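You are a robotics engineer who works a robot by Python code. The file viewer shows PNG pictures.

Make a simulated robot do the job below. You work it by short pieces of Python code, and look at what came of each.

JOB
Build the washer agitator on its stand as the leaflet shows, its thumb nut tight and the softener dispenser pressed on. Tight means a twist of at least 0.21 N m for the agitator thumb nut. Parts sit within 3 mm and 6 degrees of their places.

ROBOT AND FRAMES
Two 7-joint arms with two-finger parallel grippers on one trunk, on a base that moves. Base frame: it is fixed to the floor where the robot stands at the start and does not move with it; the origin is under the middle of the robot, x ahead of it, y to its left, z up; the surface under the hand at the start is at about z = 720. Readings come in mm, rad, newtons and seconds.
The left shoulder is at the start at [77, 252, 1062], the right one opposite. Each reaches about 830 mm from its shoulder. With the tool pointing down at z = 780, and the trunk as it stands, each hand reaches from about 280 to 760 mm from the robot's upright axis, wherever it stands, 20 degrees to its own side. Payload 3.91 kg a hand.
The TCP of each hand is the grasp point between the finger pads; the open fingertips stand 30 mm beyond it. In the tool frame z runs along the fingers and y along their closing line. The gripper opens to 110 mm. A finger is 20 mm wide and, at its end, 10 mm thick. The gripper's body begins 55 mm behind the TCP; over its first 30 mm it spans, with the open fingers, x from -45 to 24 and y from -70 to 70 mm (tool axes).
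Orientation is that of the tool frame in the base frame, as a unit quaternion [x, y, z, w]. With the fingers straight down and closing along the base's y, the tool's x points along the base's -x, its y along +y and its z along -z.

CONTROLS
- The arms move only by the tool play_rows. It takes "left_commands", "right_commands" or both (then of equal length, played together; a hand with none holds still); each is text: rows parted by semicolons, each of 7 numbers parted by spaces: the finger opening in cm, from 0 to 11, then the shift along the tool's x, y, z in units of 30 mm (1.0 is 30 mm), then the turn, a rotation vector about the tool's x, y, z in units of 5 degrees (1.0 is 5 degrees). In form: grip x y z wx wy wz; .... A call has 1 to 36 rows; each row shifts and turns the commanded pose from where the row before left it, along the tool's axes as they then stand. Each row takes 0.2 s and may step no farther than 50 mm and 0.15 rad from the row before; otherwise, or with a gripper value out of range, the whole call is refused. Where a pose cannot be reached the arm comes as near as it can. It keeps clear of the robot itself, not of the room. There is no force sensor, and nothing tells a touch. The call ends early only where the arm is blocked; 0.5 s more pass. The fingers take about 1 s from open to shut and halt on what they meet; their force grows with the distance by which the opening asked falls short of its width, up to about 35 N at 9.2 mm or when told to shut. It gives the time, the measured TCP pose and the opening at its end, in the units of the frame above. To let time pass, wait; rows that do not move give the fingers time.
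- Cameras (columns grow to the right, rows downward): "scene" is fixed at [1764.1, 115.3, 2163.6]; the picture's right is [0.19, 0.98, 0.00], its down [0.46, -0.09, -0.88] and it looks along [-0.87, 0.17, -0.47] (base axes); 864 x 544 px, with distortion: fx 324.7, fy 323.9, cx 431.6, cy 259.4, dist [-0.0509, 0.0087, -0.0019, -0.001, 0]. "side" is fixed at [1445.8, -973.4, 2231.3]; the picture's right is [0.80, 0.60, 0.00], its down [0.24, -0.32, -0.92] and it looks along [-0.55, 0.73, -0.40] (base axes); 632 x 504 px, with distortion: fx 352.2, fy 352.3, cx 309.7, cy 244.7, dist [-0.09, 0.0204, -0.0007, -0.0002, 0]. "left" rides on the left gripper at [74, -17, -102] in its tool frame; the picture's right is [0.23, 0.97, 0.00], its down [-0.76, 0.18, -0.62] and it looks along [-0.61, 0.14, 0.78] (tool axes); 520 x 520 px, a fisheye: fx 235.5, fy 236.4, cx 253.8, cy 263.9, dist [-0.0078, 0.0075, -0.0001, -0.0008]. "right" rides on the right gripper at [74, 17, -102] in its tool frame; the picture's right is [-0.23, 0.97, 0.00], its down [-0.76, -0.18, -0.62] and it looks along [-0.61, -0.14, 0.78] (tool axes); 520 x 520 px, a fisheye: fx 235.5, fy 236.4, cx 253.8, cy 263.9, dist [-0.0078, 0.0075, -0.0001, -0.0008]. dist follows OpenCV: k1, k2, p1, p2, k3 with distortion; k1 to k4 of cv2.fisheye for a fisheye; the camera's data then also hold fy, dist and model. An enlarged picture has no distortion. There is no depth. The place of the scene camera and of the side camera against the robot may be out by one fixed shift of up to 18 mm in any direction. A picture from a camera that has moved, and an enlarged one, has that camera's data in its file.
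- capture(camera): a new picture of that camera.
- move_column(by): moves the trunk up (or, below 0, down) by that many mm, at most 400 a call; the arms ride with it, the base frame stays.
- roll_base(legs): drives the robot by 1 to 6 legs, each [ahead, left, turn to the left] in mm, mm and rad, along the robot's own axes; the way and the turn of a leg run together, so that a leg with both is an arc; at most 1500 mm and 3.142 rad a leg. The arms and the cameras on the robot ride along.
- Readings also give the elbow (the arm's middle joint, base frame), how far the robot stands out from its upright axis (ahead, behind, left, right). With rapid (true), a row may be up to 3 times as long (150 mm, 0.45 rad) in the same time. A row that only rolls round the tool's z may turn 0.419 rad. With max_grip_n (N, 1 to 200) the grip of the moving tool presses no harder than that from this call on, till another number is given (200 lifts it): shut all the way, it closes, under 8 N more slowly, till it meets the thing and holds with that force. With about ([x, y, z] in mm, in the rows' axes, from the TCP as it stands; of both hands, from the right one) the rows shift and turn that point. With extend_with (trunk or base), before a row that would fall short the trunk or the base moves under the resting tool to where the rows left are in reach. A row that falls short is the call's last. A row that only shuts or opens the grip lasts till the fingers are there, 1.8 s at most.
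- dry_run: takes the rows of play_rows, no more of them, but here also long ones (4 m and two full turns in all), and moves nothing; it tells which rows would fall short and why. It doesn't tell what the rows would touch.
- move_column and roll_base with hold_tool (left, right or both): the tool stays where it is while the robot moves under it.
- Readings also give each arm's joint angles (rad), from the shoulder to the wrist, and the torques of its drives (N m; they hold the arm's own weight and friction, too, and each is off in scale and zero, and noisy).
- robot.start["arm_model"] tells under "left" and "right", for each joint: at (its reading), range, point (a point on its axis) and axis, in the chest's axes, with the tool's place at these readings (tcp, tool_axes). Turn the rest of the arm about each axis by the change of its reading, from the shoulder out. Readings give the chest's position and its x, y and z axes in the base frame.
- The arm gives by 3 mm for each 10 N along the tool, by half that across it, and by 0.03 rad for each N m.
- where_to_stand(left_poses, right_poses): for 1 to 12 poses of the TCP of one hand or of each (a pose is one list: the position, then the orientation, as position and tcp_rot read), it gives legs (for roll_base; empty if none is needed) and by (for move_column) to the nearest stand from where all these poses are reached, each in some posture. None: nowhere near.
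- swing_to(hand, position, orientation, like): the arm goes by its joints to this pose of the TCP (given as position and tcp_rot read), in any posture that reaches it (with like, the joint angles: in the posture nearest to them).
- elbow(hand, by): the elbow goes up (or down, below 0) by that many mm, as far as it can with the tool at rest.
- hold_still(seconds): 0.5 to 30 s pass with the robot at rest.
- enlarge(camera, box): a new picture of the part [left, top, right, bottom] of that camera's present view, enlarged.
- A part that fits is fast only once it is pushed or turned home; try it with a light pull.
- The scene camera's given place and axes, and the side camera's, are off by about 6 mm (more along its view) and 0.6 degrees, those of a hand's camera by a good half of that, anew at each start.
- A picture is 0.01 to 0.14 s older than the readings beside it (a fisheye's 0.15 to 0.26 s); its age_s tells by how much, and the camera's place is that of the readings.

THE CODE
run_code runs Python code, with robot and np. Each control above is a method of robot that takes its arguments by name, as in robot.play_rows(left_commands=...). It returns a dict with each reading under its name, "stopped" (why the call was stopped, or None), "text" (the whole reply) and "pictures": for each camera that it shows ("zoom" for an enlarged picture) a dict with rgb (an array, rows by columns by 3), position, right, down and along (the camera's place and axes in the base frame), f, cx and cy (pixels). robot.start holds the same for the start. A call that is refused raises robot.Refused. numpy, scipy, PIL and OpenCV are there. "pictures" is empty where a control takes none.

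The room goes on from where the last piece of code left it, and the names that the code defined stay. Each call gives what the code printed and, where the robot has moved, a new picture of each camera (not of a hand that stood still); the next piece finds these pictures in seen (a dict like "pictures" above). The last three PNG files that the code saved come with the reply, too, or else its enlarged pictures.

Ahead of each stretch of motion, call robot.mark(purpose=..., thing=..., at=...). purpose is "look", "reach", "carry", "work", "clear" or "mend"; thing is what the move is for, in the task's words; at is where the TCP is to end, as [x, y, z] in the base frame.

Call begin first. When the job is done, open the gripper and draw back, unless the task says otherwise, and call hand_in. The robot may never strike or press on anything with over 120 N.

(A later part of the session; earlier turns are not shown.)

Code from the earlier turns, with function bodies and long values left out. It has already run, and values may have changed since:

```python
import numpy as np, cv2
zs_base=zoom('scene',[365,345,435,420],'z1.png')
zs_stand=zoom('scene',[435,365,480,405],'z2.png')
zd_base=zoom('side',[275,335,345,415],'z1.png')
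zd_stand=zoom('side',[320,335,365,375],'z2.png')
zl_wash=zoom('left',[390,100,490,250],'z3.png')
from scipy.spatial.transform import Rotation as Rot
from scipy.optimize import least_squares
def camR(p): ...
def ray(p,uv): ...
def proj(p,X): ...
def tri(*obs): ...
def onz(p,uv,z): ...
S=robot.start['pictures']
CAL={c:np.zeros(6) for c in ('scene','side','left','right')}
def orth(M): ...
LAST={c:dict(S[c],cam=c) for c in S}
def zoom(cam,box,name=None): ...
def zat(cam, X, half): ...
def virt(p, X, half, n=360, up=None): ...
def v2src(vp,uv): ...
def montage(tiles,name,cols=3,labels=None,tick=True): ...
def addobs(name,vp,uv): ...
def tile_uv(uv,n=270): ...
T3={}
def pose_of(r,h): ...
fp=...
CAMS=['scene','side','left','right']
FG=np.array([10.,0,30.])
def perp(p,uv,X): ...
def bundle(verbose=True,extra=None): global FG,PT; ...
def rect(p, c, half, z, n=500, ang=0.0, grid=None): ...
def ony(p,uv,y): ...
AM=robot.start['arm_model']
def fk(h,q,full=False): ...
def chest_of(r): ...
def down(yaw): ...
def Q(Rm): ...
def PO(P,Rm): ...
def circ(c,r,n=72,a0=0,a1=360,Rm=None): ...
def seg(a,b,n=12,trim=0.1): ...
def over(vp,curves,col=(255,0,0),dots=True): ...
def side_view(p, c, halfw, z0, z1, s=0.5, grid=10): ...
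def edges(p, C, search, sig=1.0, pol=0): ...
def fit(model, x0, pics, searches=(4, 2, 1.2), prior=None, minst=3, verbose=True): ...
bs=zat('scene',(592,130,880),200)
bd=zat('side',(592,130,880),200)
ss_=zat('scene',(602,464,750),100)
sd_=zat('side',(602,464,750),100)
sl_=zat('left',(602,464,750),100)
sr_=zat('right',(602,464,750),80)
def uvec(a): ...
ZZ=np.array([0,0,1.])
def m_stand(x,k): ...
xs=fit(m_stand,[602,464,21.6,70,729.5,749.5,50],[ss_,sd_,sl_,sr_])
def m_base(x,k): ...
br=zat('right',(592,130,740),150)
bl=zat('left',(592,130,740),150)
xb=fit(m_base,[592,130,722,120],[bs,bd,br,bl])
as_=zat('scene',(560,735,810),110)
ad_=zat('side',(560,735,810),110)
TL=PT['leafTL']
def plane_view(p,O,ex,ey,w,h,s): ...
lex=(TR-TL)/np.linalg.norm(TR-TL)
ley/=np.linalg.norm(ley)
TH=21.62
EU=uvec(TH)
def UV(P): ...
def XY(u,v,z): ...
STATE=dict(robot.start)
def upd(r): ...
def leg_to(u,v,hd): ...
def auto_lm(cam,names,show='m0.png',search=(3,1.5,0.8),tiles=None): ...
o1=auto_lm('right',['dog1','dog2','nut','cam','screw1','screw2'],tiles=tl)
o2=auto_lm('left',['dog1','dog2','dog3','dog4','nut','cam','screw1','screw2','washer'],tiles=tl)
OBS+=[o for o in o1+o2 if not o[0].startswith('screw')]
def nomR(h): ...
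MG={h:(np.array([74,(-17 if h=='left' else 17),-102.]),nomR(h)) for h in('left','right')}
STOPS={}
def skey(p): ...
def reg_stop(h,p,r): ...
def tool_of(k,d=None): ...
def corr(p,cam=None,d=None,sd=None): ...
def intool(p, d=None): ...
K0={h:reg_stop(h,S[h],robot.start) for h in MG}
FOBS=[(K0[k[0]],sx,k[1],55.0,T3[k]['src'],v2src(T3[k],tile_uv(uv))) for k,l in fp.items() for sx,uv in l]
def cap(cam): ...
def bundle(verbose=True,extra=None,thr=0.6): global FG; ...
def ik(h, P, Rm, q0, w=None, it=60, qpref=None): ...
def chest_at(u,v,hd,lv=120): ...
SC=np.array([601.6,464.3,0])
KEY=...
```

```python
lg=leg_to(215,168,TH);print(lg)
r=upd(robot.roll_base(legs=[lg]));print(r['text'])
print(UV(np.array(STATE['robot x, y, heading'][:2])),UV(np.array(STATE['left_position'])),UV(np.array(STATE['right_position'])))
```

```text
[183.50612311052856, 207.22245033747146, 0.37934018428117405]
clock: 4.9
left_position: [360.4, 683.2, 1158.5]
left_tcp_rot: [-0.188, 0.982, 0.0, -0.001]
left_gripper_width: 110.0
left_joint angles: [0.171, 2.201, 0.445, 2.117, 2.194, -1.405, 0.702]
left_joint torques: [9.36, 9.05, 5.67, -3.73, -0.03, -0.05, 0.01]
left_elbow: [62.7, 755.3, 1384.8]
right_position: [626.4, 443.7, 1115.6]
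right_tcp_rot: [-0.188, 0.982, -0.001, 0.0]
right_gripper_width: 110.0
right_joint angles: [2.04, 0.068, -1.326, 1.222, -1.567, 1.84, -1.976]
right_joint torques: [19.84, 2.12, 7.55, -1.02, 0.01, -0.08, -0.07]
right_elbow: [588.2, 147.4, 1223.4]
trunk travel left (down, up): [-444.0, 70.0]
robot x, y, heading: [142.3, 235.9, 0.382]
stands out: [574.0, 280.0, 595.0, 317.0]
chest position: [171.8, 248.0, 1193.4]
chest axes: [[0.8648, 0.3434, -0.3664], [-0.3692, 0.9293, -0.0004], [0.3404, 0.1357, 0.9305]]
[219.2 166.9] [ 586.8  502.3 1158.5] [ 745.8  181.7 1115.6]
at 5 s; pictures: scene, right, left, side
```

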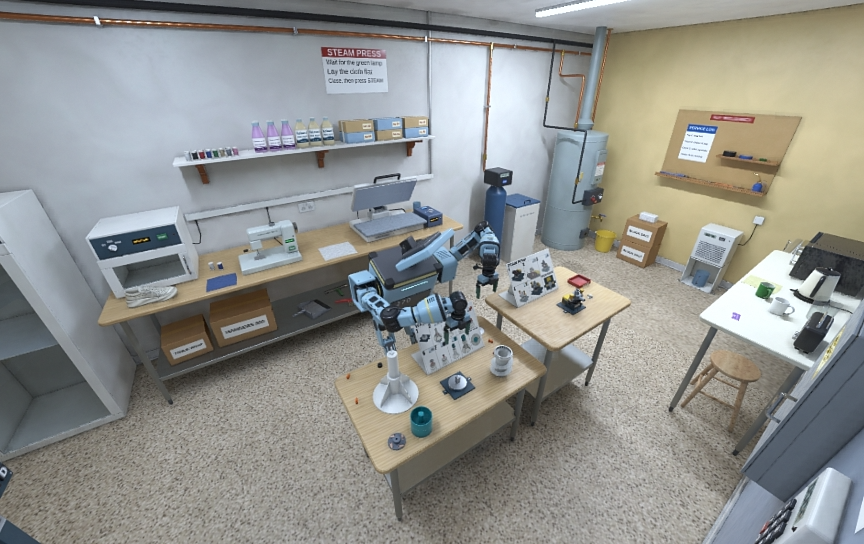

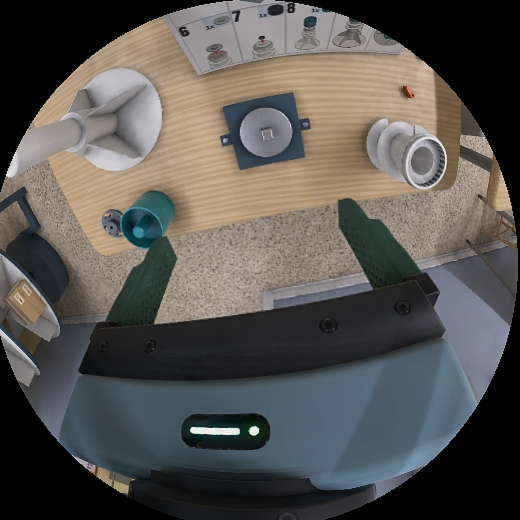

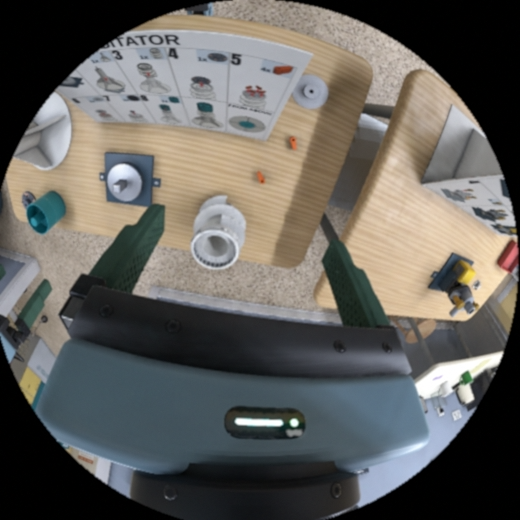

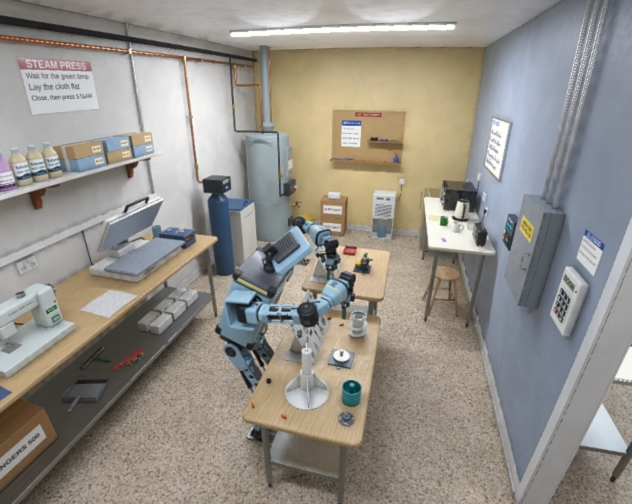

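```python
cap('right');cap('left');tl=[]
o1=auto_lm('right',['dog4','cam'],tiles=tl,show=None)
o2=auto_lm('left',['dog3','dog4','cam','washer'],tiles=tl,show='m1.png')
tiles=[]
for cx_,cy_ in((292,112),(372,112),(320,42),(398,42),(50,255),(130,255)):
    X=TL+lex*cx_+ley*cy_;c='left' if cy_<200 else 'right'
    hw=35 if cy_>50 else 20
    p=zat(c,X,hw*1.4);tiles.append(plane_view(p,X-hw*lex-hw*ley,lex,ley,2*hw,2*hw,2*hw/360))
montage(tiles,'m0.png',cols=3)
sr2=zat('right',(602,464,750),100);sl2=zat('left',(602,464,750),100)
montage([rect(p,SC,100,729.5,n=520)['rgb'] for p in (sr2,sl2)],'m2.png',cols=2)
```

```text
right dog4 off [-0.28, 0.93] r 2.85
right cam off [-1.19, 1.65] r 4.52
left dog3 off [-2.72, 0.69] r 2.8
left dog4 off [-3.26, 0.69] r 2.76
left cam off [-5.79, 4.46] r 4.45
left washer off [-2.63, 2.23] r 4.48
at 5 s; pictures: m1.png, m0.png, m2.png
```

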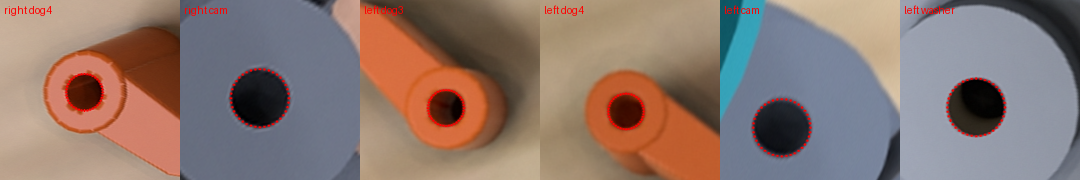

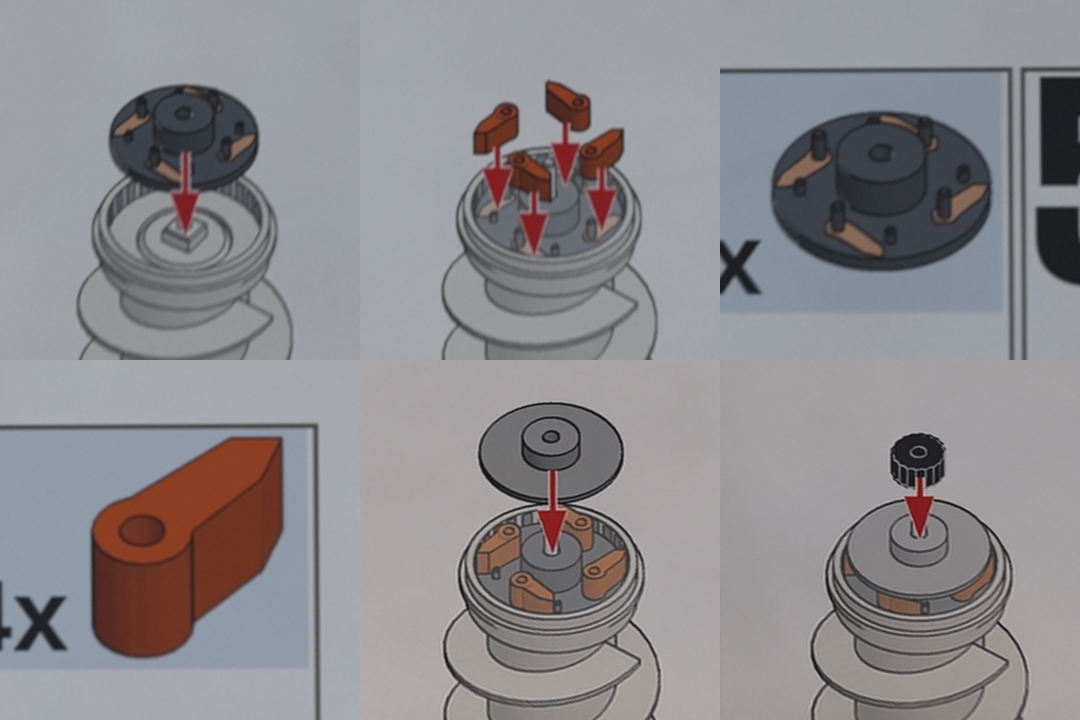

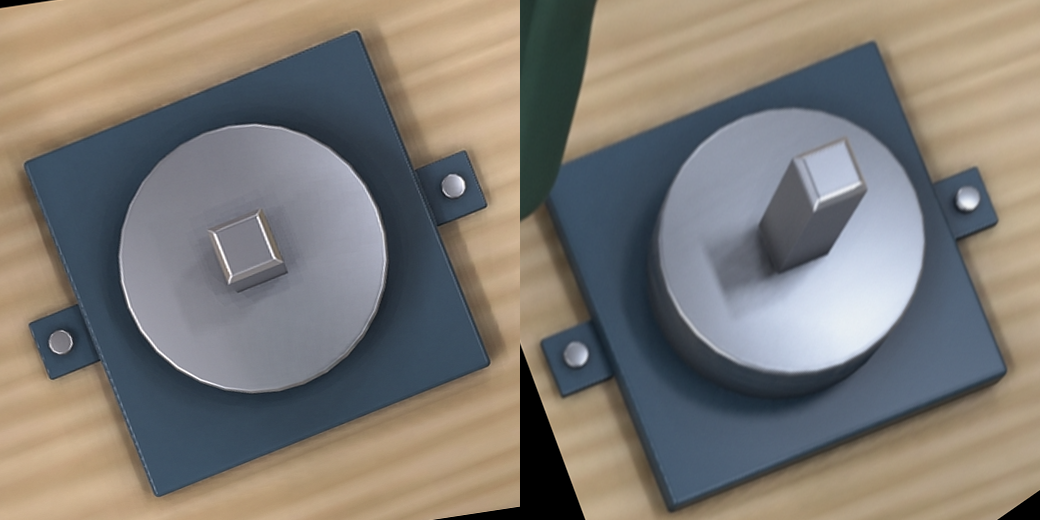

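```python
def add_rect(name,p,rc,q,z):
    pc=corr(p);OBS.append((name,pc,proj(pc,np.r_[rc['toxy'](q),z])[0]))
rcr=rect(sr2,SC,100,729.5,n=520);rcl=rect(sl2,SC,100,729.5,n=520)
add_rect('screw1',sr2,rcr,(453,186),729.5);add_rect('screw2',sr2,rcr,(61,342),729.5)
add_rect('screw1',sl2,rcl,(447,198.5),729.5);add_rect('screw2',sl2,rcl,(55,353),729.5)
add_rect('shaft',sr2,rcr,(246,247),729.5);add_rect('shaft',sl2,rcl,(308,172.5),729.5)
for z,c,uv in((zs_stand,'scene',(432,159)),(zd_stand,'side',(305,189.5))): OBS.append(('shaft',corr(z,c),np.array(uv,float)))
OBS+=o1+o2
bundle()
for k,s in STOPS.items(): print(s['h'],s['dP'],np.round(s['dR'],4).tolist())
xs=fit(m_stand,xs,[ss_,sd_,sl_,sr_,sr2,sl2],searches=(2,1.2))
br2=zat('right',(592,130,740),150)
xb=fit(m_base,xb,[bs,bd,br,bl,br2])
al2=zat('left',(560,729,840),90);ar2=zat('right',(560,729,840),90)
m_aug=lambda x,k:[circ((x[0],x[1],x[2]),x[3]),circ((x[0],x[1],x[2]),x[4])]
xa=fit(m_aug,[560,729,878.5,48,43.8],[as_,ad_,al2,ar2],searches=(2,1.2,0.8))
montage([over(rect(p,xa[:2],75,xa[2],n=500),m_aug(xa,0)) for p in(al2,ar2)]+[rect(p,xa[:2],75,841,n=500)['rgb'] for p in(al2,ad_)],'m0.png',cols=2)
```

```text
shaft left [-0.7 -0.2]
shaft side [-0.2  0.8]
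finger scene -1 -1 [-0.62, -0.31]
scene [-0.08, -0.35, 0.38] [-7.3 13.8 -5.5]
side [-0.16, 0.02, 0.14] [ 4.   8.7 -5. ]
left [0.13, 0.42, 0.11] [ 1.7 -3.3 -0.8]
right [0.29, 0.23, 0.09] [ 0.7 -1.1  4.6]
right [-0.4  2.  -0. ] [-0.3 -0.1 -1.1]
right [ 0.5 -1.8  0.9] [ 0.4 -0.2  0.4]
left [0.6 3.8 0.6] [-0.6  0.3 -1. ]
left [ 0.6 -0.5  0. ] [-0.2  0.5  0.3]
left [-0.5 -2.  -0.2] [ 0.4 -0.4  0.7]
right [-0.4 -0.2  0.3] [ 0.2 -0.   0.1]
FG [ 9.4  1.  29.9] cost 41.147902738507824
{'cam': [858.5, 109.1, 741.7], 'dog1': [433.1, -122.6, 735.4], 'dog1tip': [411.2, -111.8, 735.3], 'dog2': [608.9, -72.3, 735.3], 'dog2tip': [584.3, -72.3, 735.3], 'dog3': [305.1, 753.5, 735.3], 'dog3tip': [322.6, 771.2, 735.3], 'dog4': [425.5, 757.1, 735.3], 'dog4tip': [412.4, 735.3, 735.3], 'leafTL': [359.6, 262.6, 984.5], 'nut': [373.8, 60.2, 733.8], 'screw1': [631.2, 389.0, 725.4], 'screw2': [570.4, 541.2, 725.4], 'shaft': [600.4, 465.2, 788.4], 'stud': [592.3, 130.5, 1062.1], 'washer': [192.5, 716.6, 734.1]}
left [-1.3 -1.3  0.3] [0.0009, -0.0017, -0.0008]
right [-0.2  0.9 -0.5] [-0.0034, -0.0001, 0.0016]
left [ 0.6 -0.2  2. ] [0.001, 0.0035, -0.0024]
right [ 0.8 -0.8 -0.6] [-0.002, -0.0005, 0.002]
right [0.  0.8 0.4] [-0.0005, -0.001, -0.0007]
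left [ 0.7 -2.1 -0.2] [0.0029, -0.0003, -0.0009]
fit [600.78, 464.93, 21.84, 69.65, 728.23, 748.28, 49.5] [(134, 0.12), (82, 0.32), (134, 0.18), (123, 0.44), (124, 0.22), (119, 0.28)]
fit [591.42, 130.59, 724.31, 119.89] [(96, 0.19), (101, 0.27), (103, 0.2), (87, 0.01), (95, 0.51)]
fit [558.89, 730.11, 878.86, 47.97, 43.25] [(132, 0.35), (140, 0.1), (139, 0.2), (142, 0.26)]
at 5 s; pictures: m0.png
```

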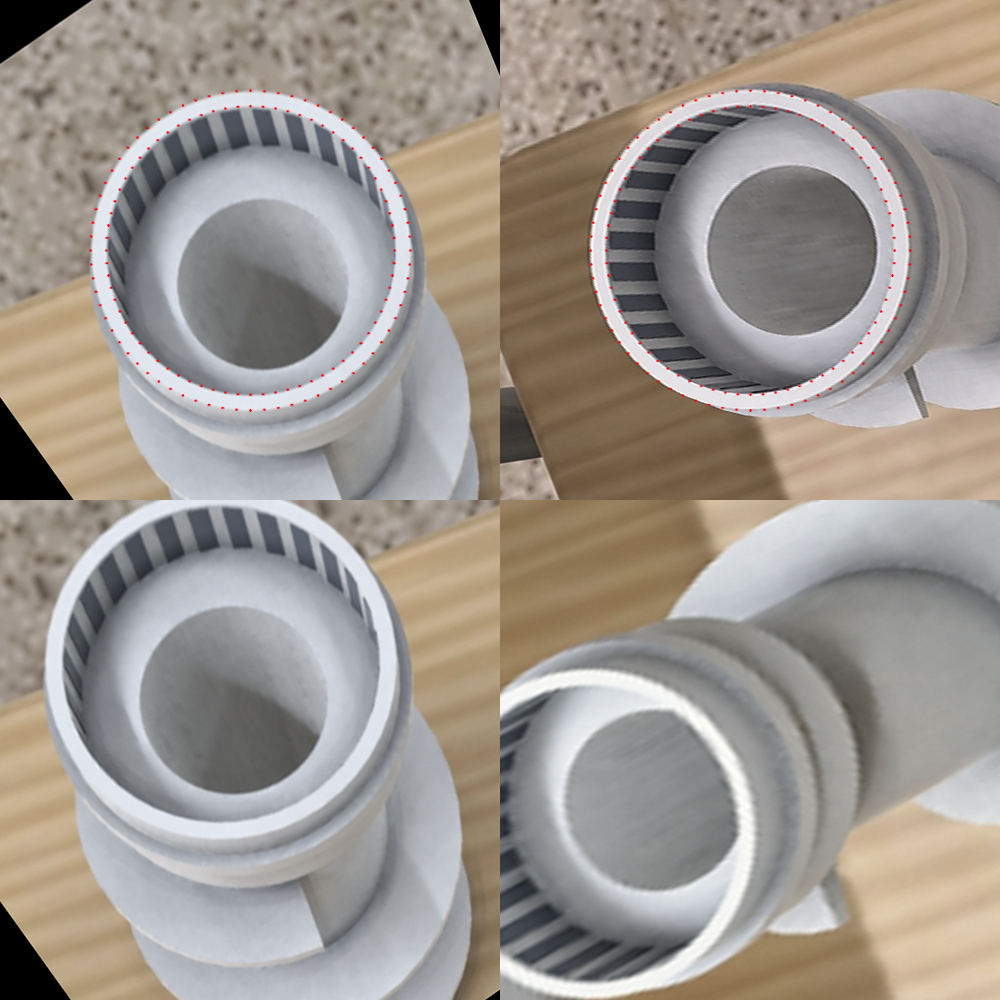

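```python
from scipy.spatial.transform import Slerp
CMD={};GRIP={'left':110.,'right':110.}
for h in MG:
    P,Rm=tool_of(skey(LAST[h]));CMD[h]=(P,down(np.degrees(np.arctan2(-Rm[1,0],-Rm[0,0]))))
def yaw_of(Rm): return float(np.degrees(np.arctan2(-Rm[1,0],-Rm[0,0])))
def make_path(h,wps,vmax=40.,wmax=0.135,acc=14.,n=None,vend=None):
    # wps: list of (P, R or None, grip or None, corner radius); returns a list of (P,R,grip) per row
    P0,R0=CMD[h];Ps=[np.array(P0,float)];Rs=[R0];Gs=[GRIP[h]];rad=[0]
    for w in wps:
        w=list(w)+[None]*(4-len(w))
        Ps.append(np.array(w[0],float));Rs.append(Rs[-1] if w[1] is None else w[1]);Gs.append(Gs[-1] if w[2] is None else w[2]);rad.append(w[3] or 0)
    m=len(Ps)-1;sl=Slerp(np.arange(m+1),Rot.from_matrix(Rs));L=[np.linalg.norm(Ps[i+1]-Ps[i]) for i in range(m)]
    ts=np.linspace(0,m,400*m+1);X=np.array([np.interp(ts,np.arange(m+1),np.array(Ps)[:,k]) for k in range(3)]).T
    for i in range(1,m):
        if rad[i]>0 and L[i-1]>1e-6 and L[i]>1e-6:
            a=min(rad[i]/L[i-1],0.5 if i>1 else 0.95);b=min(rad[i]/L[i],0.5 if i<m-1 else 0.95)
            A=Ps[i]+(Ps[i-1]-Ps[i])*a;Bq=Ps[i]+(Ps[i+1]-Ps[i])*b;k=(ts>=i-a)&(ts<=i+b)
            s=np.where(ts[k]<i,0.5*(ts[k]-i+a)/a,0.5+0.5*(ts[k]-i)/b)[:,None];X[k]=(1-s)**2*A+2*s*(1-s)*Ps[i]+s**2*Bq
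    RR=sl(ts);dl=np.linalg.norm(np.diff(X,axis=0),axis=1);da=(RR[:-1].inv()*RR[1:]).magnitude()
    s=np.r_[0,np.cumsum(np.maximum(np.maximum(dl,da*vmax/wmax),1e-6))];tot=s[-1]
    sg=np.linspace(0,tot,2001);mid=(sg[1:]+sg[:-1])/2
    vv=np.minimum(vmax,np.minimum(np.sqrt(2*acc*mid),np.sqrt(2*(acc if vend is None else vend)*(tot-mid))))
    tt=np.r_[0,np.cumsum(np.diff(sg)/vv)];N=max(n or 0,int(np.ceil(tt[-1])),1)
    tq=np.clip(np.interp(np.interp(np.linspace(0,tt[-1],N+1)[1:],tt,sg),s,ts),0,m);tq[-1]=m
    return [(np.array([np.interp(t,ts,X[:,k]) for k in range(3)]),sl(t).as_matrix(),float(np.interp(t,np.arange(m+1),Gs))) for t in tq]
def rows_of(h,path,start=None):
    P,Rm=start or CMD[h];out=[]
    for P2,R2,g in path:
        d=Rm.T@(P2-P)/30;w=np.degrees(Rot.from_matrix(Rm.T@R2).as_rotvec())/5
        out.append(' '.join(f'{x:.4f}' for x in [g/10,*d,*w]));P,Rm=P2,R2
    return '; '.join(out)
def hold(path_or_h,k,g=None):
    last=path_or_h[-1] if isinstance(path_or_h,list) else (*CMD[path_or_h],GRIP[path_or_h])
    return [(last[0],last[1],last[2] if g is None else g)]*k
def dry(h,path): return robot.dry_run(**{h+'_commands':rows_of(h,path[:36])})['text']
def report(h):
    P,Rm=pose_of(STATE,h);k=reg_stop(h,LAST[h],STATE);Pe,Re=tool_of(k)
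    print(h,'t',STATE['clock'],'pos',Pe,'uv',UV(Pe),'yaw',round(yaw_of(Re),1),'err',Pe-CMD[h][0],'rot err mrad',1000*Rot.from_matrix(Re@CMD[h][1].T).as_rotvec(),'w',STATE[h+'_gripper_width'])
    print('   q',STATE[h+'_joint angles'],'elbow uv',UV(np.array(STATE[h+'_elbow'])),'tau',STATE[h+'_joint torques'],'chest',STATE['chest position'])
def play(quiet=False,**kw):
    paths={h:kw.pop(h) for h in('left','right') if h in kw};n=max(len(p) for p in paths.values())
    paths={h:p+hold(p,n-len(p)) for h,p in paths.items()}
    for i in range(0,n,36):
        r=upd(robot.play_rows(**{h+'_commands':rows_of(h,p[i:i+36]) for h,p in paths.items()},**kw))
        if r.get('stopped'):
            print(r['text']);return r
        for h,p in paths.items():
            e=p[i:i+36][-1];CMD[h]=(e[0],e[1]);GRIP[h]=e[2]
    for h in paths:
        if h not in r.get('pictures',{}): cap(h)
        if not quiet: report(h)
    return r
BP=np.array([592.0,130.5,0])
path=make_path('right',[(BP+1115*ZZ,down(41.5),85,25),(BP+1050*ZZ,None,85)])
print(len(path),dry('right',path))
robot.mark(purpose='reach',thing='agitator base',at=[592,130.5,1013])
r=play(right=path);print(r['text'])
```

```text
13 every row is in reach
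right t 7.9 pos [ 591.4  130.4 1050.4] uv [ 597.9  -96.7 1050.4] yaw 41.4 err [-0.6 -0.1  0.4] rot err mrad [ 1.7 -1.5 -1.9] w 84.7
   q [1.984, 1.084, -1.415, 2.246, -1.442, 1.705, -2.314] elbow uv [ 452.2 -365.2 1193.9] tau [12.89, 1.13, 6.92, -1.33, 0.08, 0.02, 0.02] chest [173.2, 247.4, 1191.4]
clock: 7.9
left_position: [360.4, 682.9, 1158.9]
left_tcp_rot: [-0.188, 0.982, 0.0, -0.001]
left_gripper_width: 110.0
left_joint angles: [0.178, 2.201, 0.447, 2.115, 2.197, -1.41, 0.702]
left_joint torques: [9.11, 9.46, 5.69, -3.79, -0.04, -0.02, 0.03]
left_elbow: [62.4, 757.4, 1379.5]
right_position: [591.2, 130.3, 1050.0]
right_tcp_rot: [-0.354, 0.935, 0.001, 0.001]
right_gripper_width: 84.7
right_joint angles: [1.984, 1.084, -1.415, 2.246, -1.442, 1.705, -2.314]
right_joint torques: [12.89, 1.13, 6.92, -1.33, 0.08, 0.02, 0.02]
right_elbow: [554.9, -172.9, 1193.9]
right joints allow a turn about the tool's z of: [5.236, -0.698]
trunk travel left (down, up): [-444.0, 70.0]
robot x, y, heading: [142.4, 236.1, 0.382]
stands out: [426.0, 280.0, 595.0, 599.0]
chest position: [173.2, 247.4, 1191.4]
chest axes: [[0.8634, 0.3431, -0.3698], [-0.3693, 0.9293, 0.0], [0.3437, 0.1366, 0.9291]]
at 8 s; pictures: scene, right, side
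```

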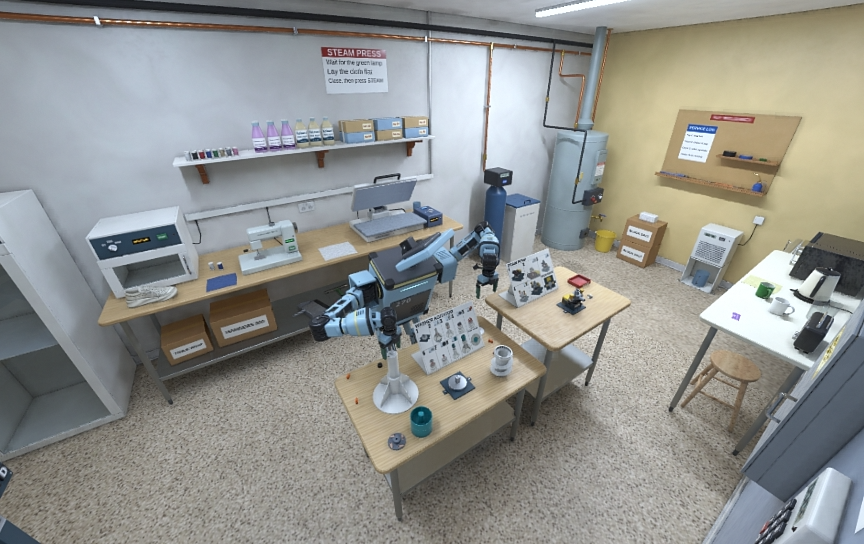

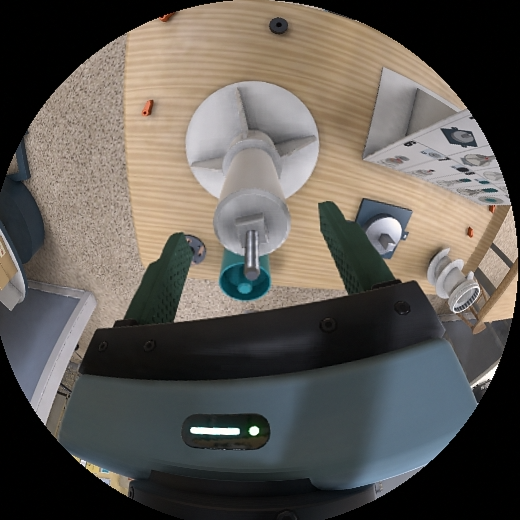

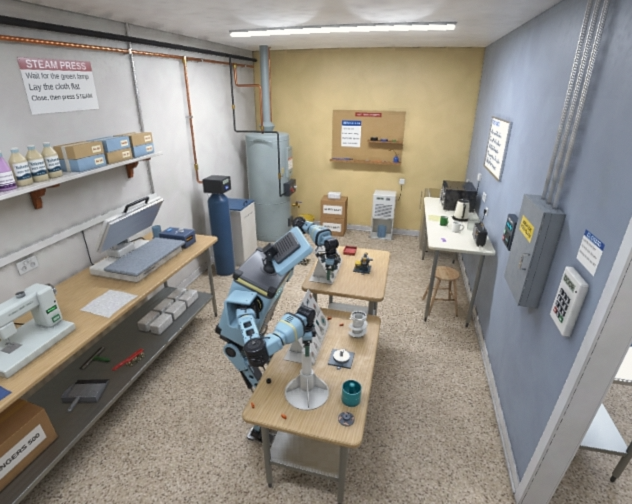

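```python
tl=[];o1=auto_lm('right',['dog2','nut','dog4'],tiles=tl,show='m1.png')
pz=zat('right',(592,130,1035),45)
P,Rm=tool_of(skey(LAST['right']))
rc1=rect(pz,BP,35,1016.5,n=520,ang=np.radians(41.5));rc2=rect(pz,BP,12,1062,n=520,ang=np.radians(41.5))
ft=[virt(zat('right',P+Rm@np.array([0,s*42.5,25]),25),P+Rm@np.array([0,s*42.5,25]),20,n=520) for s in(-1,1)]
hw=STATE['right_gripper_width']/2
fpts=[P+Rm@np.array([sx*FG[0],s*(hw+FG[1]),FG[2]]) for s in(-1,1) for sx in(-1,1)]
montage([over(rc1,[circ(BP+1016.5*ZZ,23)]),over(rc2,[circ(BP+1062*ZZ,3)]),over(ft[0],[fpts]),over(ft[1],[fpts])],'m0.png',cols=2)
```

```text
right dog2 off [-0.11, 0.18] r 2.87
right nut off [0.63, 0.6] r 4.35
right dog4 off [2.14, -0.41] r 2.84
at 8 s; pictures: m1.png, m0.png
```

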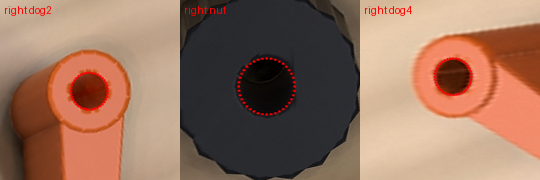

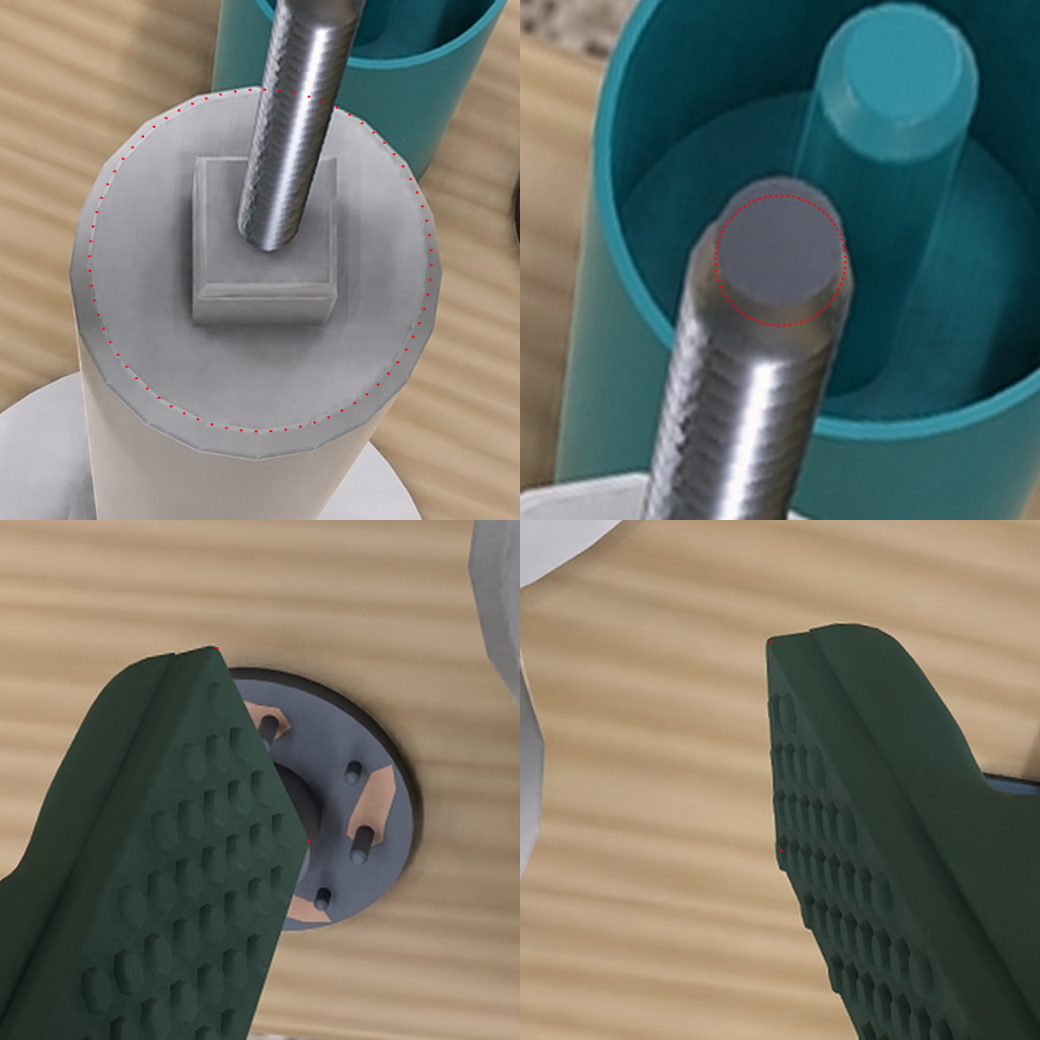

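```python
OBS+=o1;add_rect('stud',pz,rc2,(260,241),1062)
kk=skey(LAST['right'])
for i,(s,l) in enumerate(((-1,[(1,(216,647)),(-1,(309,843))]),(1,[(1,(768,639)),(-1,(779,858))]))):
    for sx,uv in l: FOBS.append((kk,sx,s,hw,ft[i]['src'],v2src(ft[i],tile_uv(uv,520))))
bundle()
Pe,Re=tool_of(kk);print(Pe,PT['stud'])
off=np.r_[(PT['stud']-Pe)[:2],0];G0=CMD['right'][0]+off;G0[2]=1013
path=make_path('right',[(G0,down(32.5),66)]);path+=hold(path,1,0)
r=play(right=path)
robot.mark(purpose='carry',thing='agitator base',at=[600.8,465,1042])
path=make_path('right',[(G0+85*ZZ,down(31.5),0,35),(np.r_[G0[:2]+np.array([0,70]),1100],down(27.5),0)],vmax=25,acc=8)
print(len(path),dry('right',path));r=play(right=path)
```

```text
shaft left [-0.7 -0.2]
shaft side [-0.2  0.8]
finger right -1 1 [-0.25, 0.63]
finger scene -1 -1 [-0.68, -0.3]
scene [-0.1, -0.37, 0.37] [-6.5 13.4 -5.1]
side [-0.18, 0.01, 0.12] [ 4.5  8.3 -4.7]
left [0.13, 0.43, 0.1] [ 1.7 -3.3 -0.7]
right [0.29, 0.28, 0.06] [ 0.6 -1.2  4.7]
right [ 0.3 -2.   0.4] [ 0.5 -0.1  0.3]
left [ 0.6 -0.5  0. ] [-0.1  0.5  0.3]
left [-0.5 -1.9 -0.1] [ 0.4 -0.4  0.7]
right [-0.4  1.8 -0.4] [-0.3 -0.1 -1.2]
left [0.7 3.7 0.6] [-0.5  0.3 -1. ]
right [0.2 0.6 1.6] [-0.1 -0.2  0.1]
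right [-0.5 -0.3 -0.2] [ 0.2 -0.   0.1]
FG [ 9.6  0.9 29.9] cost 44.35494142750289
{'cam': [858.5, 109.4, 741.6], 'dog1': [433.3, -122.5, 735.3], 'dog1tip': [411.4, -111.7, 735.2], 'dog2': [609.0, -72.0, 735.2], 'dog2tip': [584.4, -72.1, 735.2], 'dog3': [305.1, 753.4, 735.2], 'dog3tip': [322.6, 771.2, 735.2], 'dog4': [425.5, 757.2, 735.2], 'dog4tip': [412.3, 735.3, 735.2], 'leafTL': [359.7, 262.7, 984.4], 'nut': [374.0, 60.2, 733.6], 'screw1': [631.2, 389.1, 725.4], 'screw2': [570.4, 541.4, 725.3], 'shaft': [600.4, 465.4, 788.3], 'stud': [592.4, 130.8, 1062.1], 'washer': [192.5, 716.5, 734.0]}
[ 591.3  130.2 1050.5] [ 592.4  130.8 1062.1]
right t 10.1 pos [ 593.3  131.6 1012.2] uv [ 600.   -96.3 1012.2] yaw 32.4 err [ 0.2  0.5 -0.8] rot err mrad [-2.8  1.4 -2.1] w 51.6
   q [1.906, 1.087, -1.456, 2.251, -1.536, 1.644, -2.166] elbow uv [ 452.3 -365.7 1177. ] tau [13.02, 2.01, 7.55, -0.42, 0.07, -0.09, -0.03] chest [173.2, 247.3, 1191.4]
9 every row is in reach
right t 12.4 pos [ 592.9  200.4 1098.1] uv [ 625.1  -32.1 1098.1] yaw 27.4 err [-0.1 -0.7 -1.9] rot err mrad [-0.9 -0.3 -1.6] w 51.6
   q [2.054, 0.829, -1.381, 2.089, -1.365, 1.77, -1.955] elbow uv [ 510.2 -311.6 1221. ] tau [17.33, 0.89, 9.1, -1.42, 0.13, 0.01, -0.06] chest [170.2, 246.6, 1196.5]
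at 12 s; pictures: scene, right, side
```

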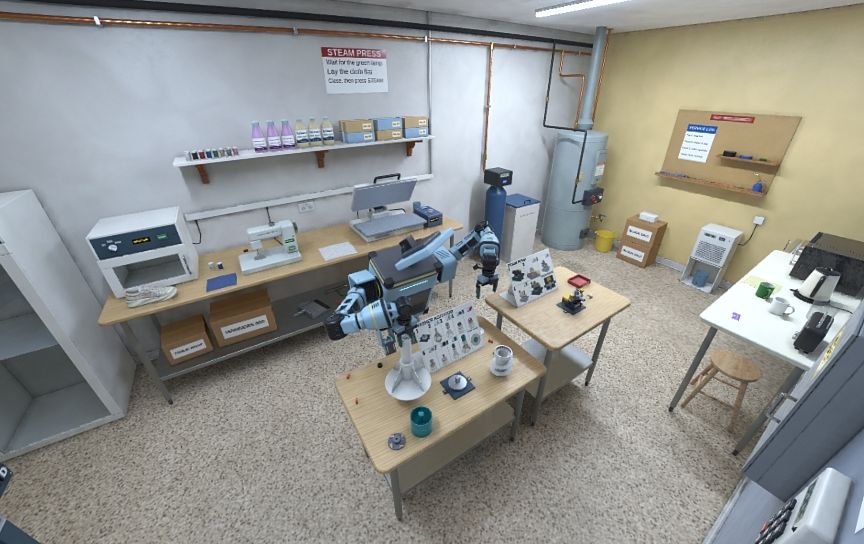

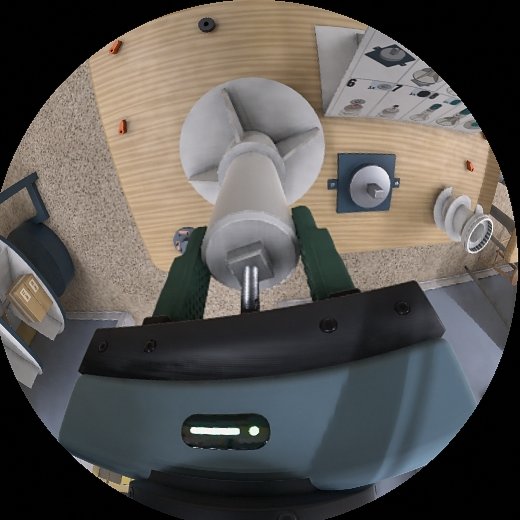

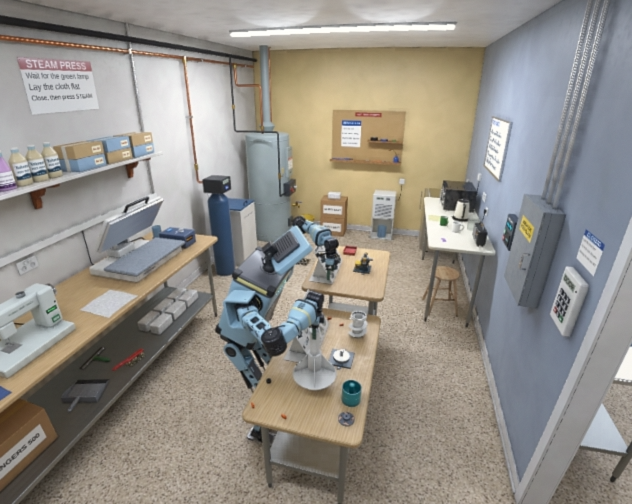

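```python
ZT=719.4
def base_curves(c,Rb,f,cam=None):
    # c: bottom centre ; f = fin shape (z at r=40, z at r=106, half thickness)
    cs=[circ(c+Rb@(4.9*ZZ),119.9,120,Rm=Rb)]
    for i in range(4):
        a=uvec(90*i);b=uvec(90*i+90)
        for s in(-1,1): cs.append(seg(c+Rb@(40*a+f[0]*ZZ+s*f[2]*b),c+Rb@(106*a+f[1]*ZZ+s*f[2]*b),14,0.05))
    return cs
Rz=lambda a: Rot.from_euler('z',a,degrees=True).as_matrix()
def pick(pc,uv,z): return onz(pc,uv,z)
print(tri((corr(zs_base,'scene'),(431,250)),(corr(zd_base,'side'),(340,240))),tri((corr(zs_base,'scene'),(357,258)),(corr(zd_base,'side'),(299,272))),tri((corr(zs_base,'scene'),(297,420)),(corr(zd_base,'side'),(306,424))))
mb0=lambda x,k:base_curves(np.array([x[0],x[1],ZT]),Rz(x[2]),x[3:6])
x0=fit(mb0,[591.6,130.7,41.5,131,42,2],[bs,bd,br,br2],searches=(3,1.5,1))
FIN=x0[3:6]
montage([over(virt(p,(592,130,780),135,n=520),mb0(x0,0)) for p in(bs,br2)],'m0.png',cols=2)
def mb(x,k): return base_curves(np.array(x[:3]),Rot.from_rotvec([x[3]/100,x[4]/100,0]).as_matrix()@Rz(x[5]),FIN)
def measure_base(guess,cams=('scene','side','right','left')):
    pics=[]
    for c in cams:
        cap(c);pics.append(zat(c,np.array(guess[:3])+40*ZZ,150))
    x=fit(mb,guess,pics,searches=(5,2.5,1.5,1))
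    montage([over(virt(p,x[:3]+40*ZZ,145,n=520),mb(x,0)) for p in pics],'m1.png',cols=2)
    return x,pics
Pe,Re=tool_of(skey(LAST['right']))
xh,pics=measure_base([Pe[0],Pe[1],Pe[2]-293,0,0,36.5],cams=('scene','side','right'))
print('bottom in tool',Re.T@(xh[:3]-Pe),'yaw rel',xh[5]-yaw_of(Re))
```

```text
(array([619.9, 156.2, 854.6]), [1.3, 1.3]) (array([615.8, 104.3, 855.5]), [0.1, 0.1]) (array([663.2,  51.5, 758.3]), [0.1, 0.1])
fit [591.59, 130.81, 41.98, 131.12, 42.54, 2.29] [(188, 0.22), (154, 0.25), (171, 0.22), (164, 0.5)]
fit [591.24, 199.3, 804.49, -0.58, -0.16, 37.3] [(149, 0.27), (94, 0.35), (170, 0.15)]
bottom in tool [  2.    0.1 293.6] yaw rel 9.896912643167102
at 12 s; pictures: m0.png, m1.png
```

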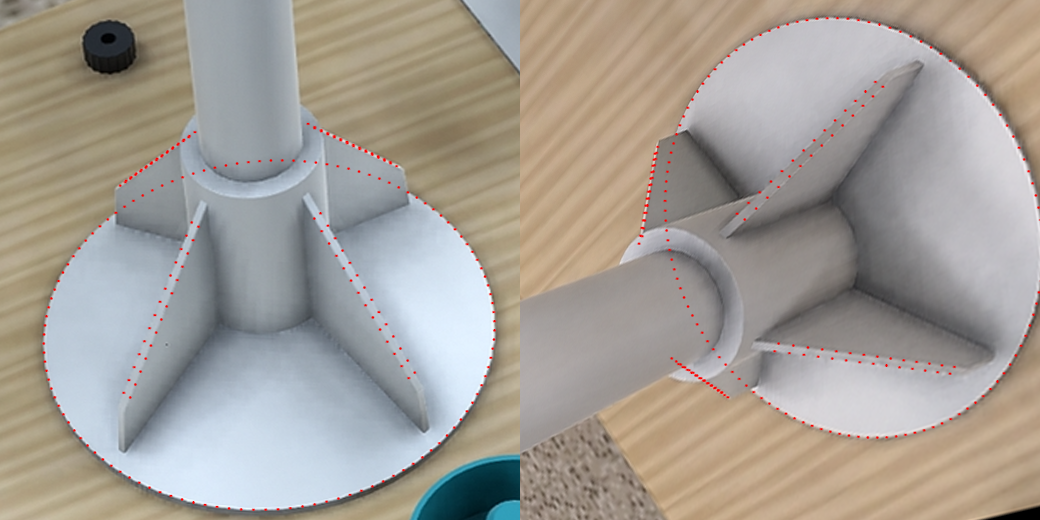

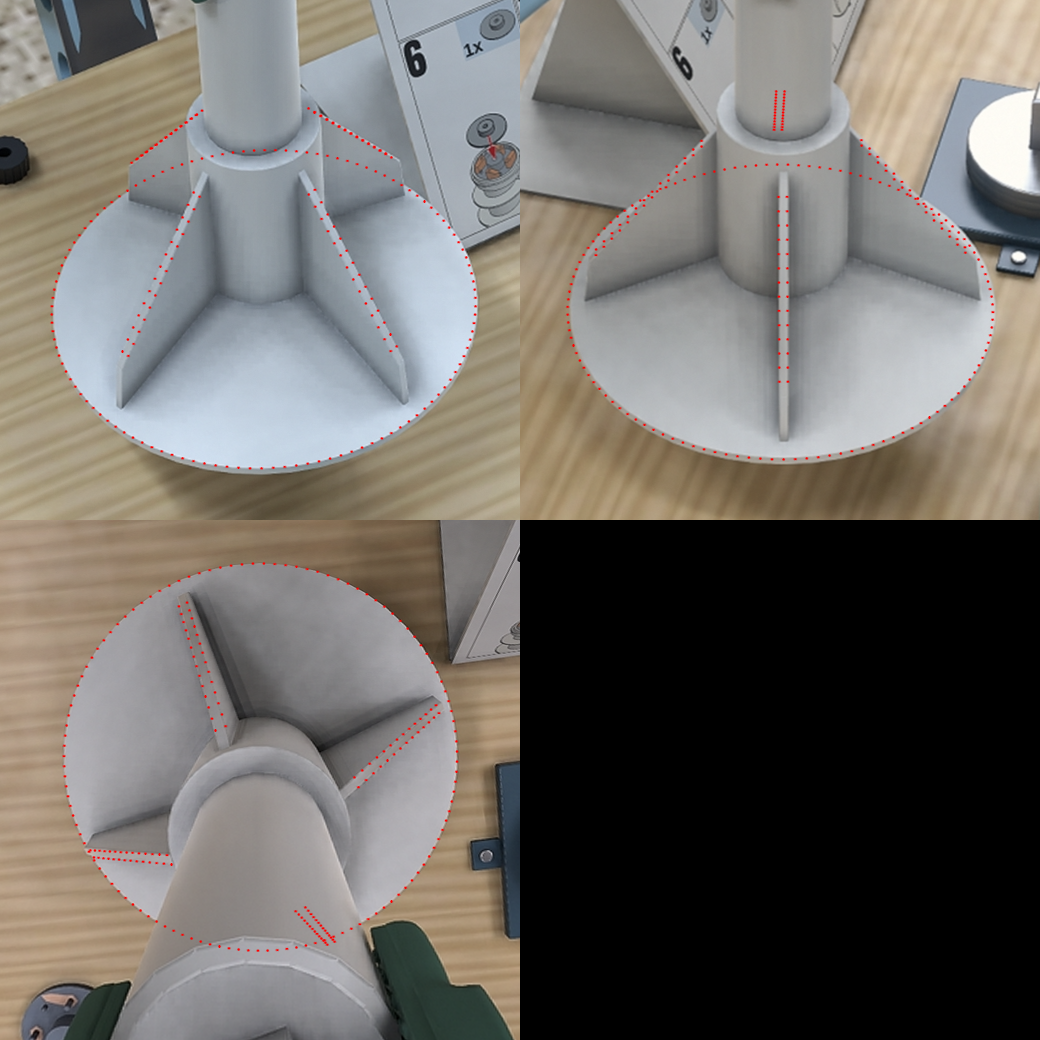

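```python
xs=fit(m_stand,xs,[ss_,sd_,sl_,sr_,sr2,sl2],searches=(2,1.2))
SC=np.array([(xs[0]+PT['shaft'][0])/2,(xs[1]+PT['shaft'][1])/2,0]);SY=21.75;print(SC)
def move_held(h,c_now,c_tgt,dyaw):
    # commanded pose that takes the held point from c_now to c_tgt with a turn about the vertical
    P,Rm=CMD[h];return np.array(c_tgt)+Rz(dyaw)@(P-np.array(c_now)),Rz(dyaw)@Rm
Pt,Rt=move_held('right',xh[:3],SC+794*ZZ,SY-37.15)
mid=(CMD['right'][0]+Pt)/2+14*EU;mid[2]=1100
path=make_path('right',[(mid,Rz(-8)@CMD['right'][1],0,100),(np.r_[Pt[:2],1100],Rt,0,12),(Pt,Rt,0)],vmax=30,acc=8,vend=4)
print(len(path),dry('right',path));r=play(right=path)
Pe,Re=tool_of(skey(LAST['right']))
xh,pics=measure_base([*SC[:2],794,0,0,SY])
print('bottom in tool',Re.T@(xh[:3]-Pe),'yaw rel',xh[5]-yaw_of(Re),'off',xh[:3]-SC)
for p in pics:
    x1=fit(lambda x,k:mb([x[0],x[1],xh[2],xh[3],xh[4],x[2]],k),[xh[0],xh[1],xh[5]],[p],searches=(2,1),verbose=False);print(p['cam'],np.round(x1-np.r_[SC[:2],SY],2).tolist())
```

```text
fit [600.75, 465.1, 21.87, 69.65, 728.13, 748.17, 49.49] [(134, 0.1), (84, 0.29), (134, 0.18), (123, 0.49), (134, 0.28), (123, 0.32)]
[600.6 465.2   0. ]
15 every row is in reach
right t 15.6 pos [ 602.3  466.5 1088.6] uv [ 731.8  211.7 1088.6] yaw 12.4 err [-0.5 -0.  -0.9] rot err mrad [-4.7 -2.8  5.2] w 51.6
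   q [2.082, 0.023, -1.475, 1.23, -1.477, 1.714, -1.758] elbow uv [ 599.8  -60.3 1233.7] tau [21.84, 2.28, 9.39, -1.92, 0.13, -0.01, 0.04] chest [172.6, 248.3, 1192.3]
fit [601.35, 464.69, 795.5, -0.91, -0.28, 22.1] [(178, 0.3), (125, 0.2), (179, 0.19), (137, 0.71)]
bottom in tool [  1.8  -0.  293.1] yaw rel 9.70136152282075 off [  0.8  -0.6 795.5]
scene [0.97, 0.06, -0.36]
side [1.39, 0.0, -0.27]
right [0.65, -0.65, 0.3]
left [1.66, -1.11, 0.18]
at 16 s; pictures: scene, right, side, m1.png
```

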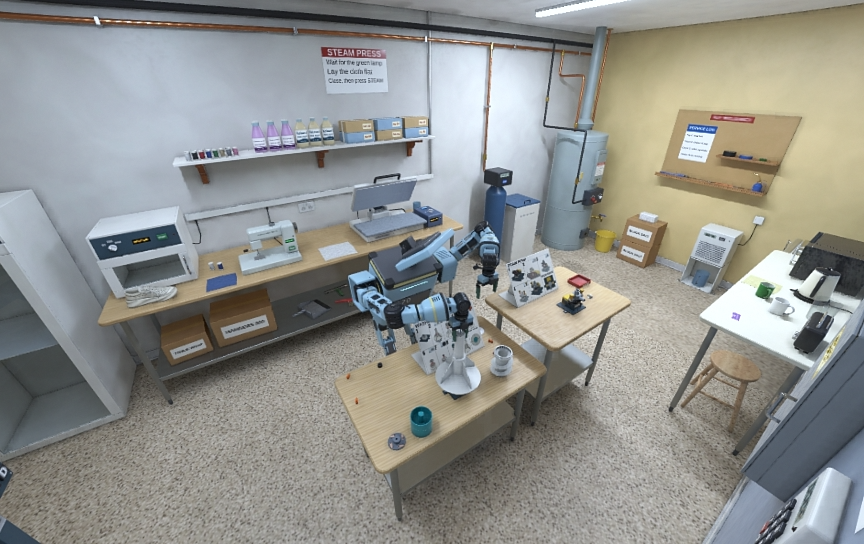

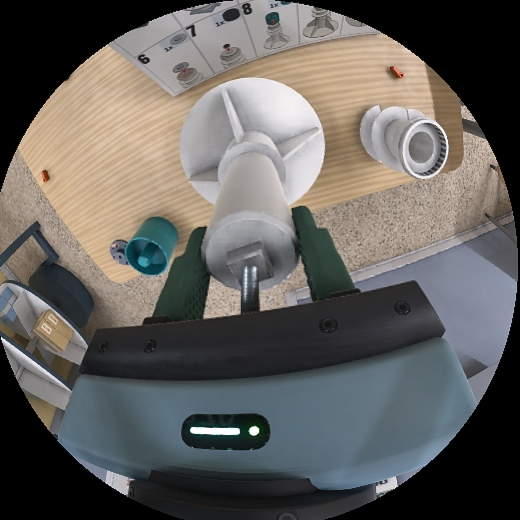

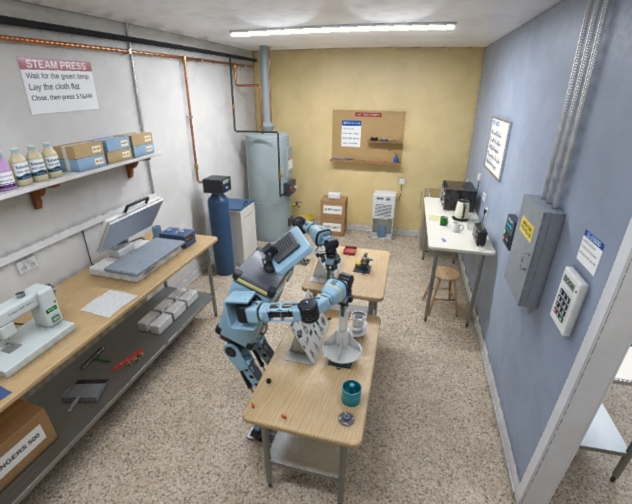

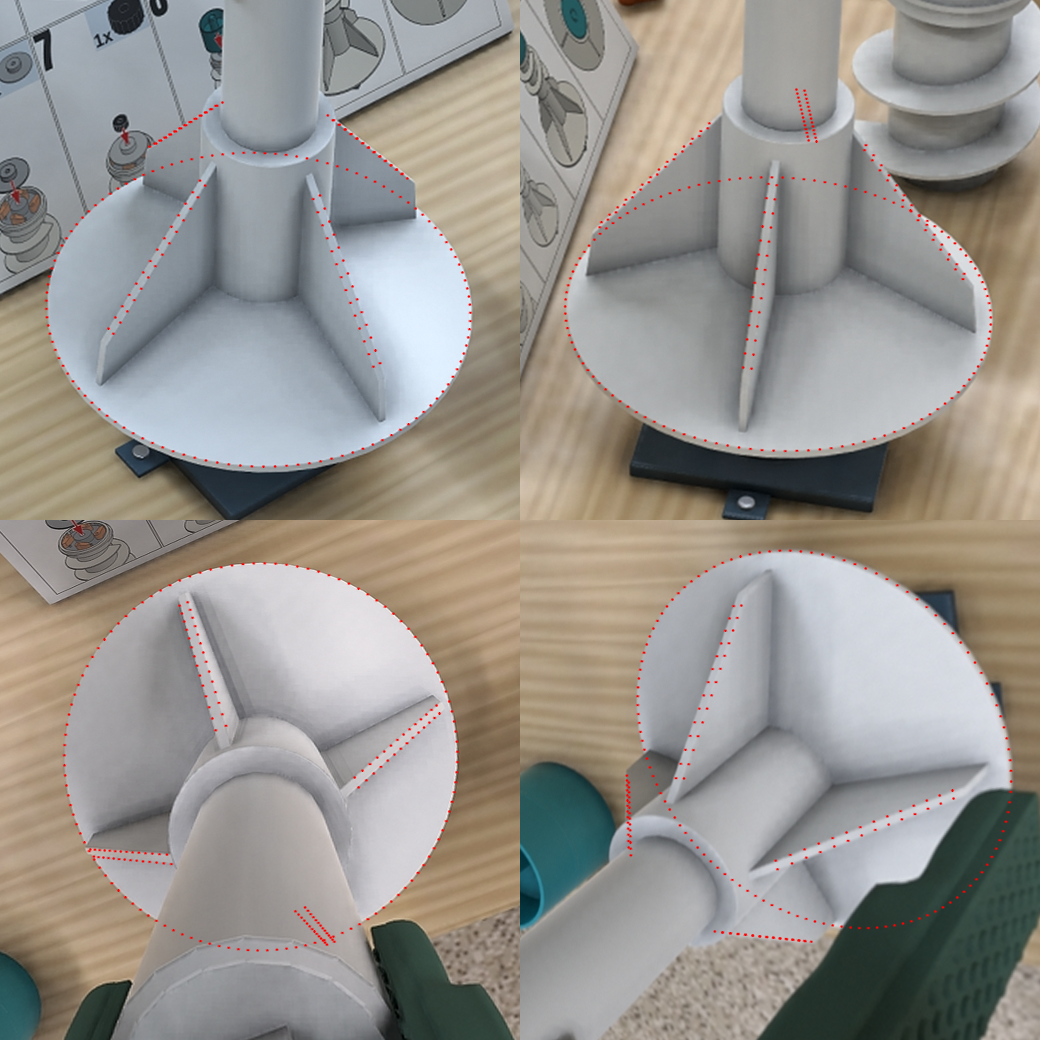

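```python
def tweak(h,c_now,c_tgt,rv):
    P,Rm=CMD[h];D=Rot.from_rotvec(rv).as_matrix();return np.array(c_tgt)+D@(P-np.array(c_now)),D@Rm
Pt,Rt=tweak('right',np.array([601.5,464.9,795.3]),SC+791*ZZ,[0.005,-0.001,-0.002])
path=make_path('right',[(Pt,Rt,0,2),(Pt-11*ZZ,Rt,0)],vmax=4,acc=3)
print(len(path));r=play(right=path)
Pe,Re=tool_of(skey(LAST['right']))
xh,pics=measure_base([*SC[:2],781,0,0,SY])
print('bottom in tool',Re.T@(xh[:3]-Pe),'off',xh[:3]-SC)
```

```text
6
right t 17.2 pos [ 600.8  465.3 1073.4] uv [ 730.   211.1 1073.4] yaw 11.9 err [-0.7 -0.1 -0.8] rot err mrad [-3.3 -0.9 -2.3] w 51.6
   q [2.056, 0.037, -1.487, 1.264, -1.494, 1.686, -1.735] elbow uv [ 600.8  -64.7 1228.3] tau [22.05, 2.04, 9.62, -1.16, -0.04, -0.25, -0.05] chest [172.6, 248.3, 1192.3]
fit [599.42, 465.38, 779.1, -0.09, 0.16, 21.53] [(159, 0.22), (112, 0.57), (182, 0.21), (100, 0.4)]
bottom in tool [  2.    0.  294.3] off [ -1.1   0.1 779.1]
at 17 s; pictures: scene, right, side, m1.png
```

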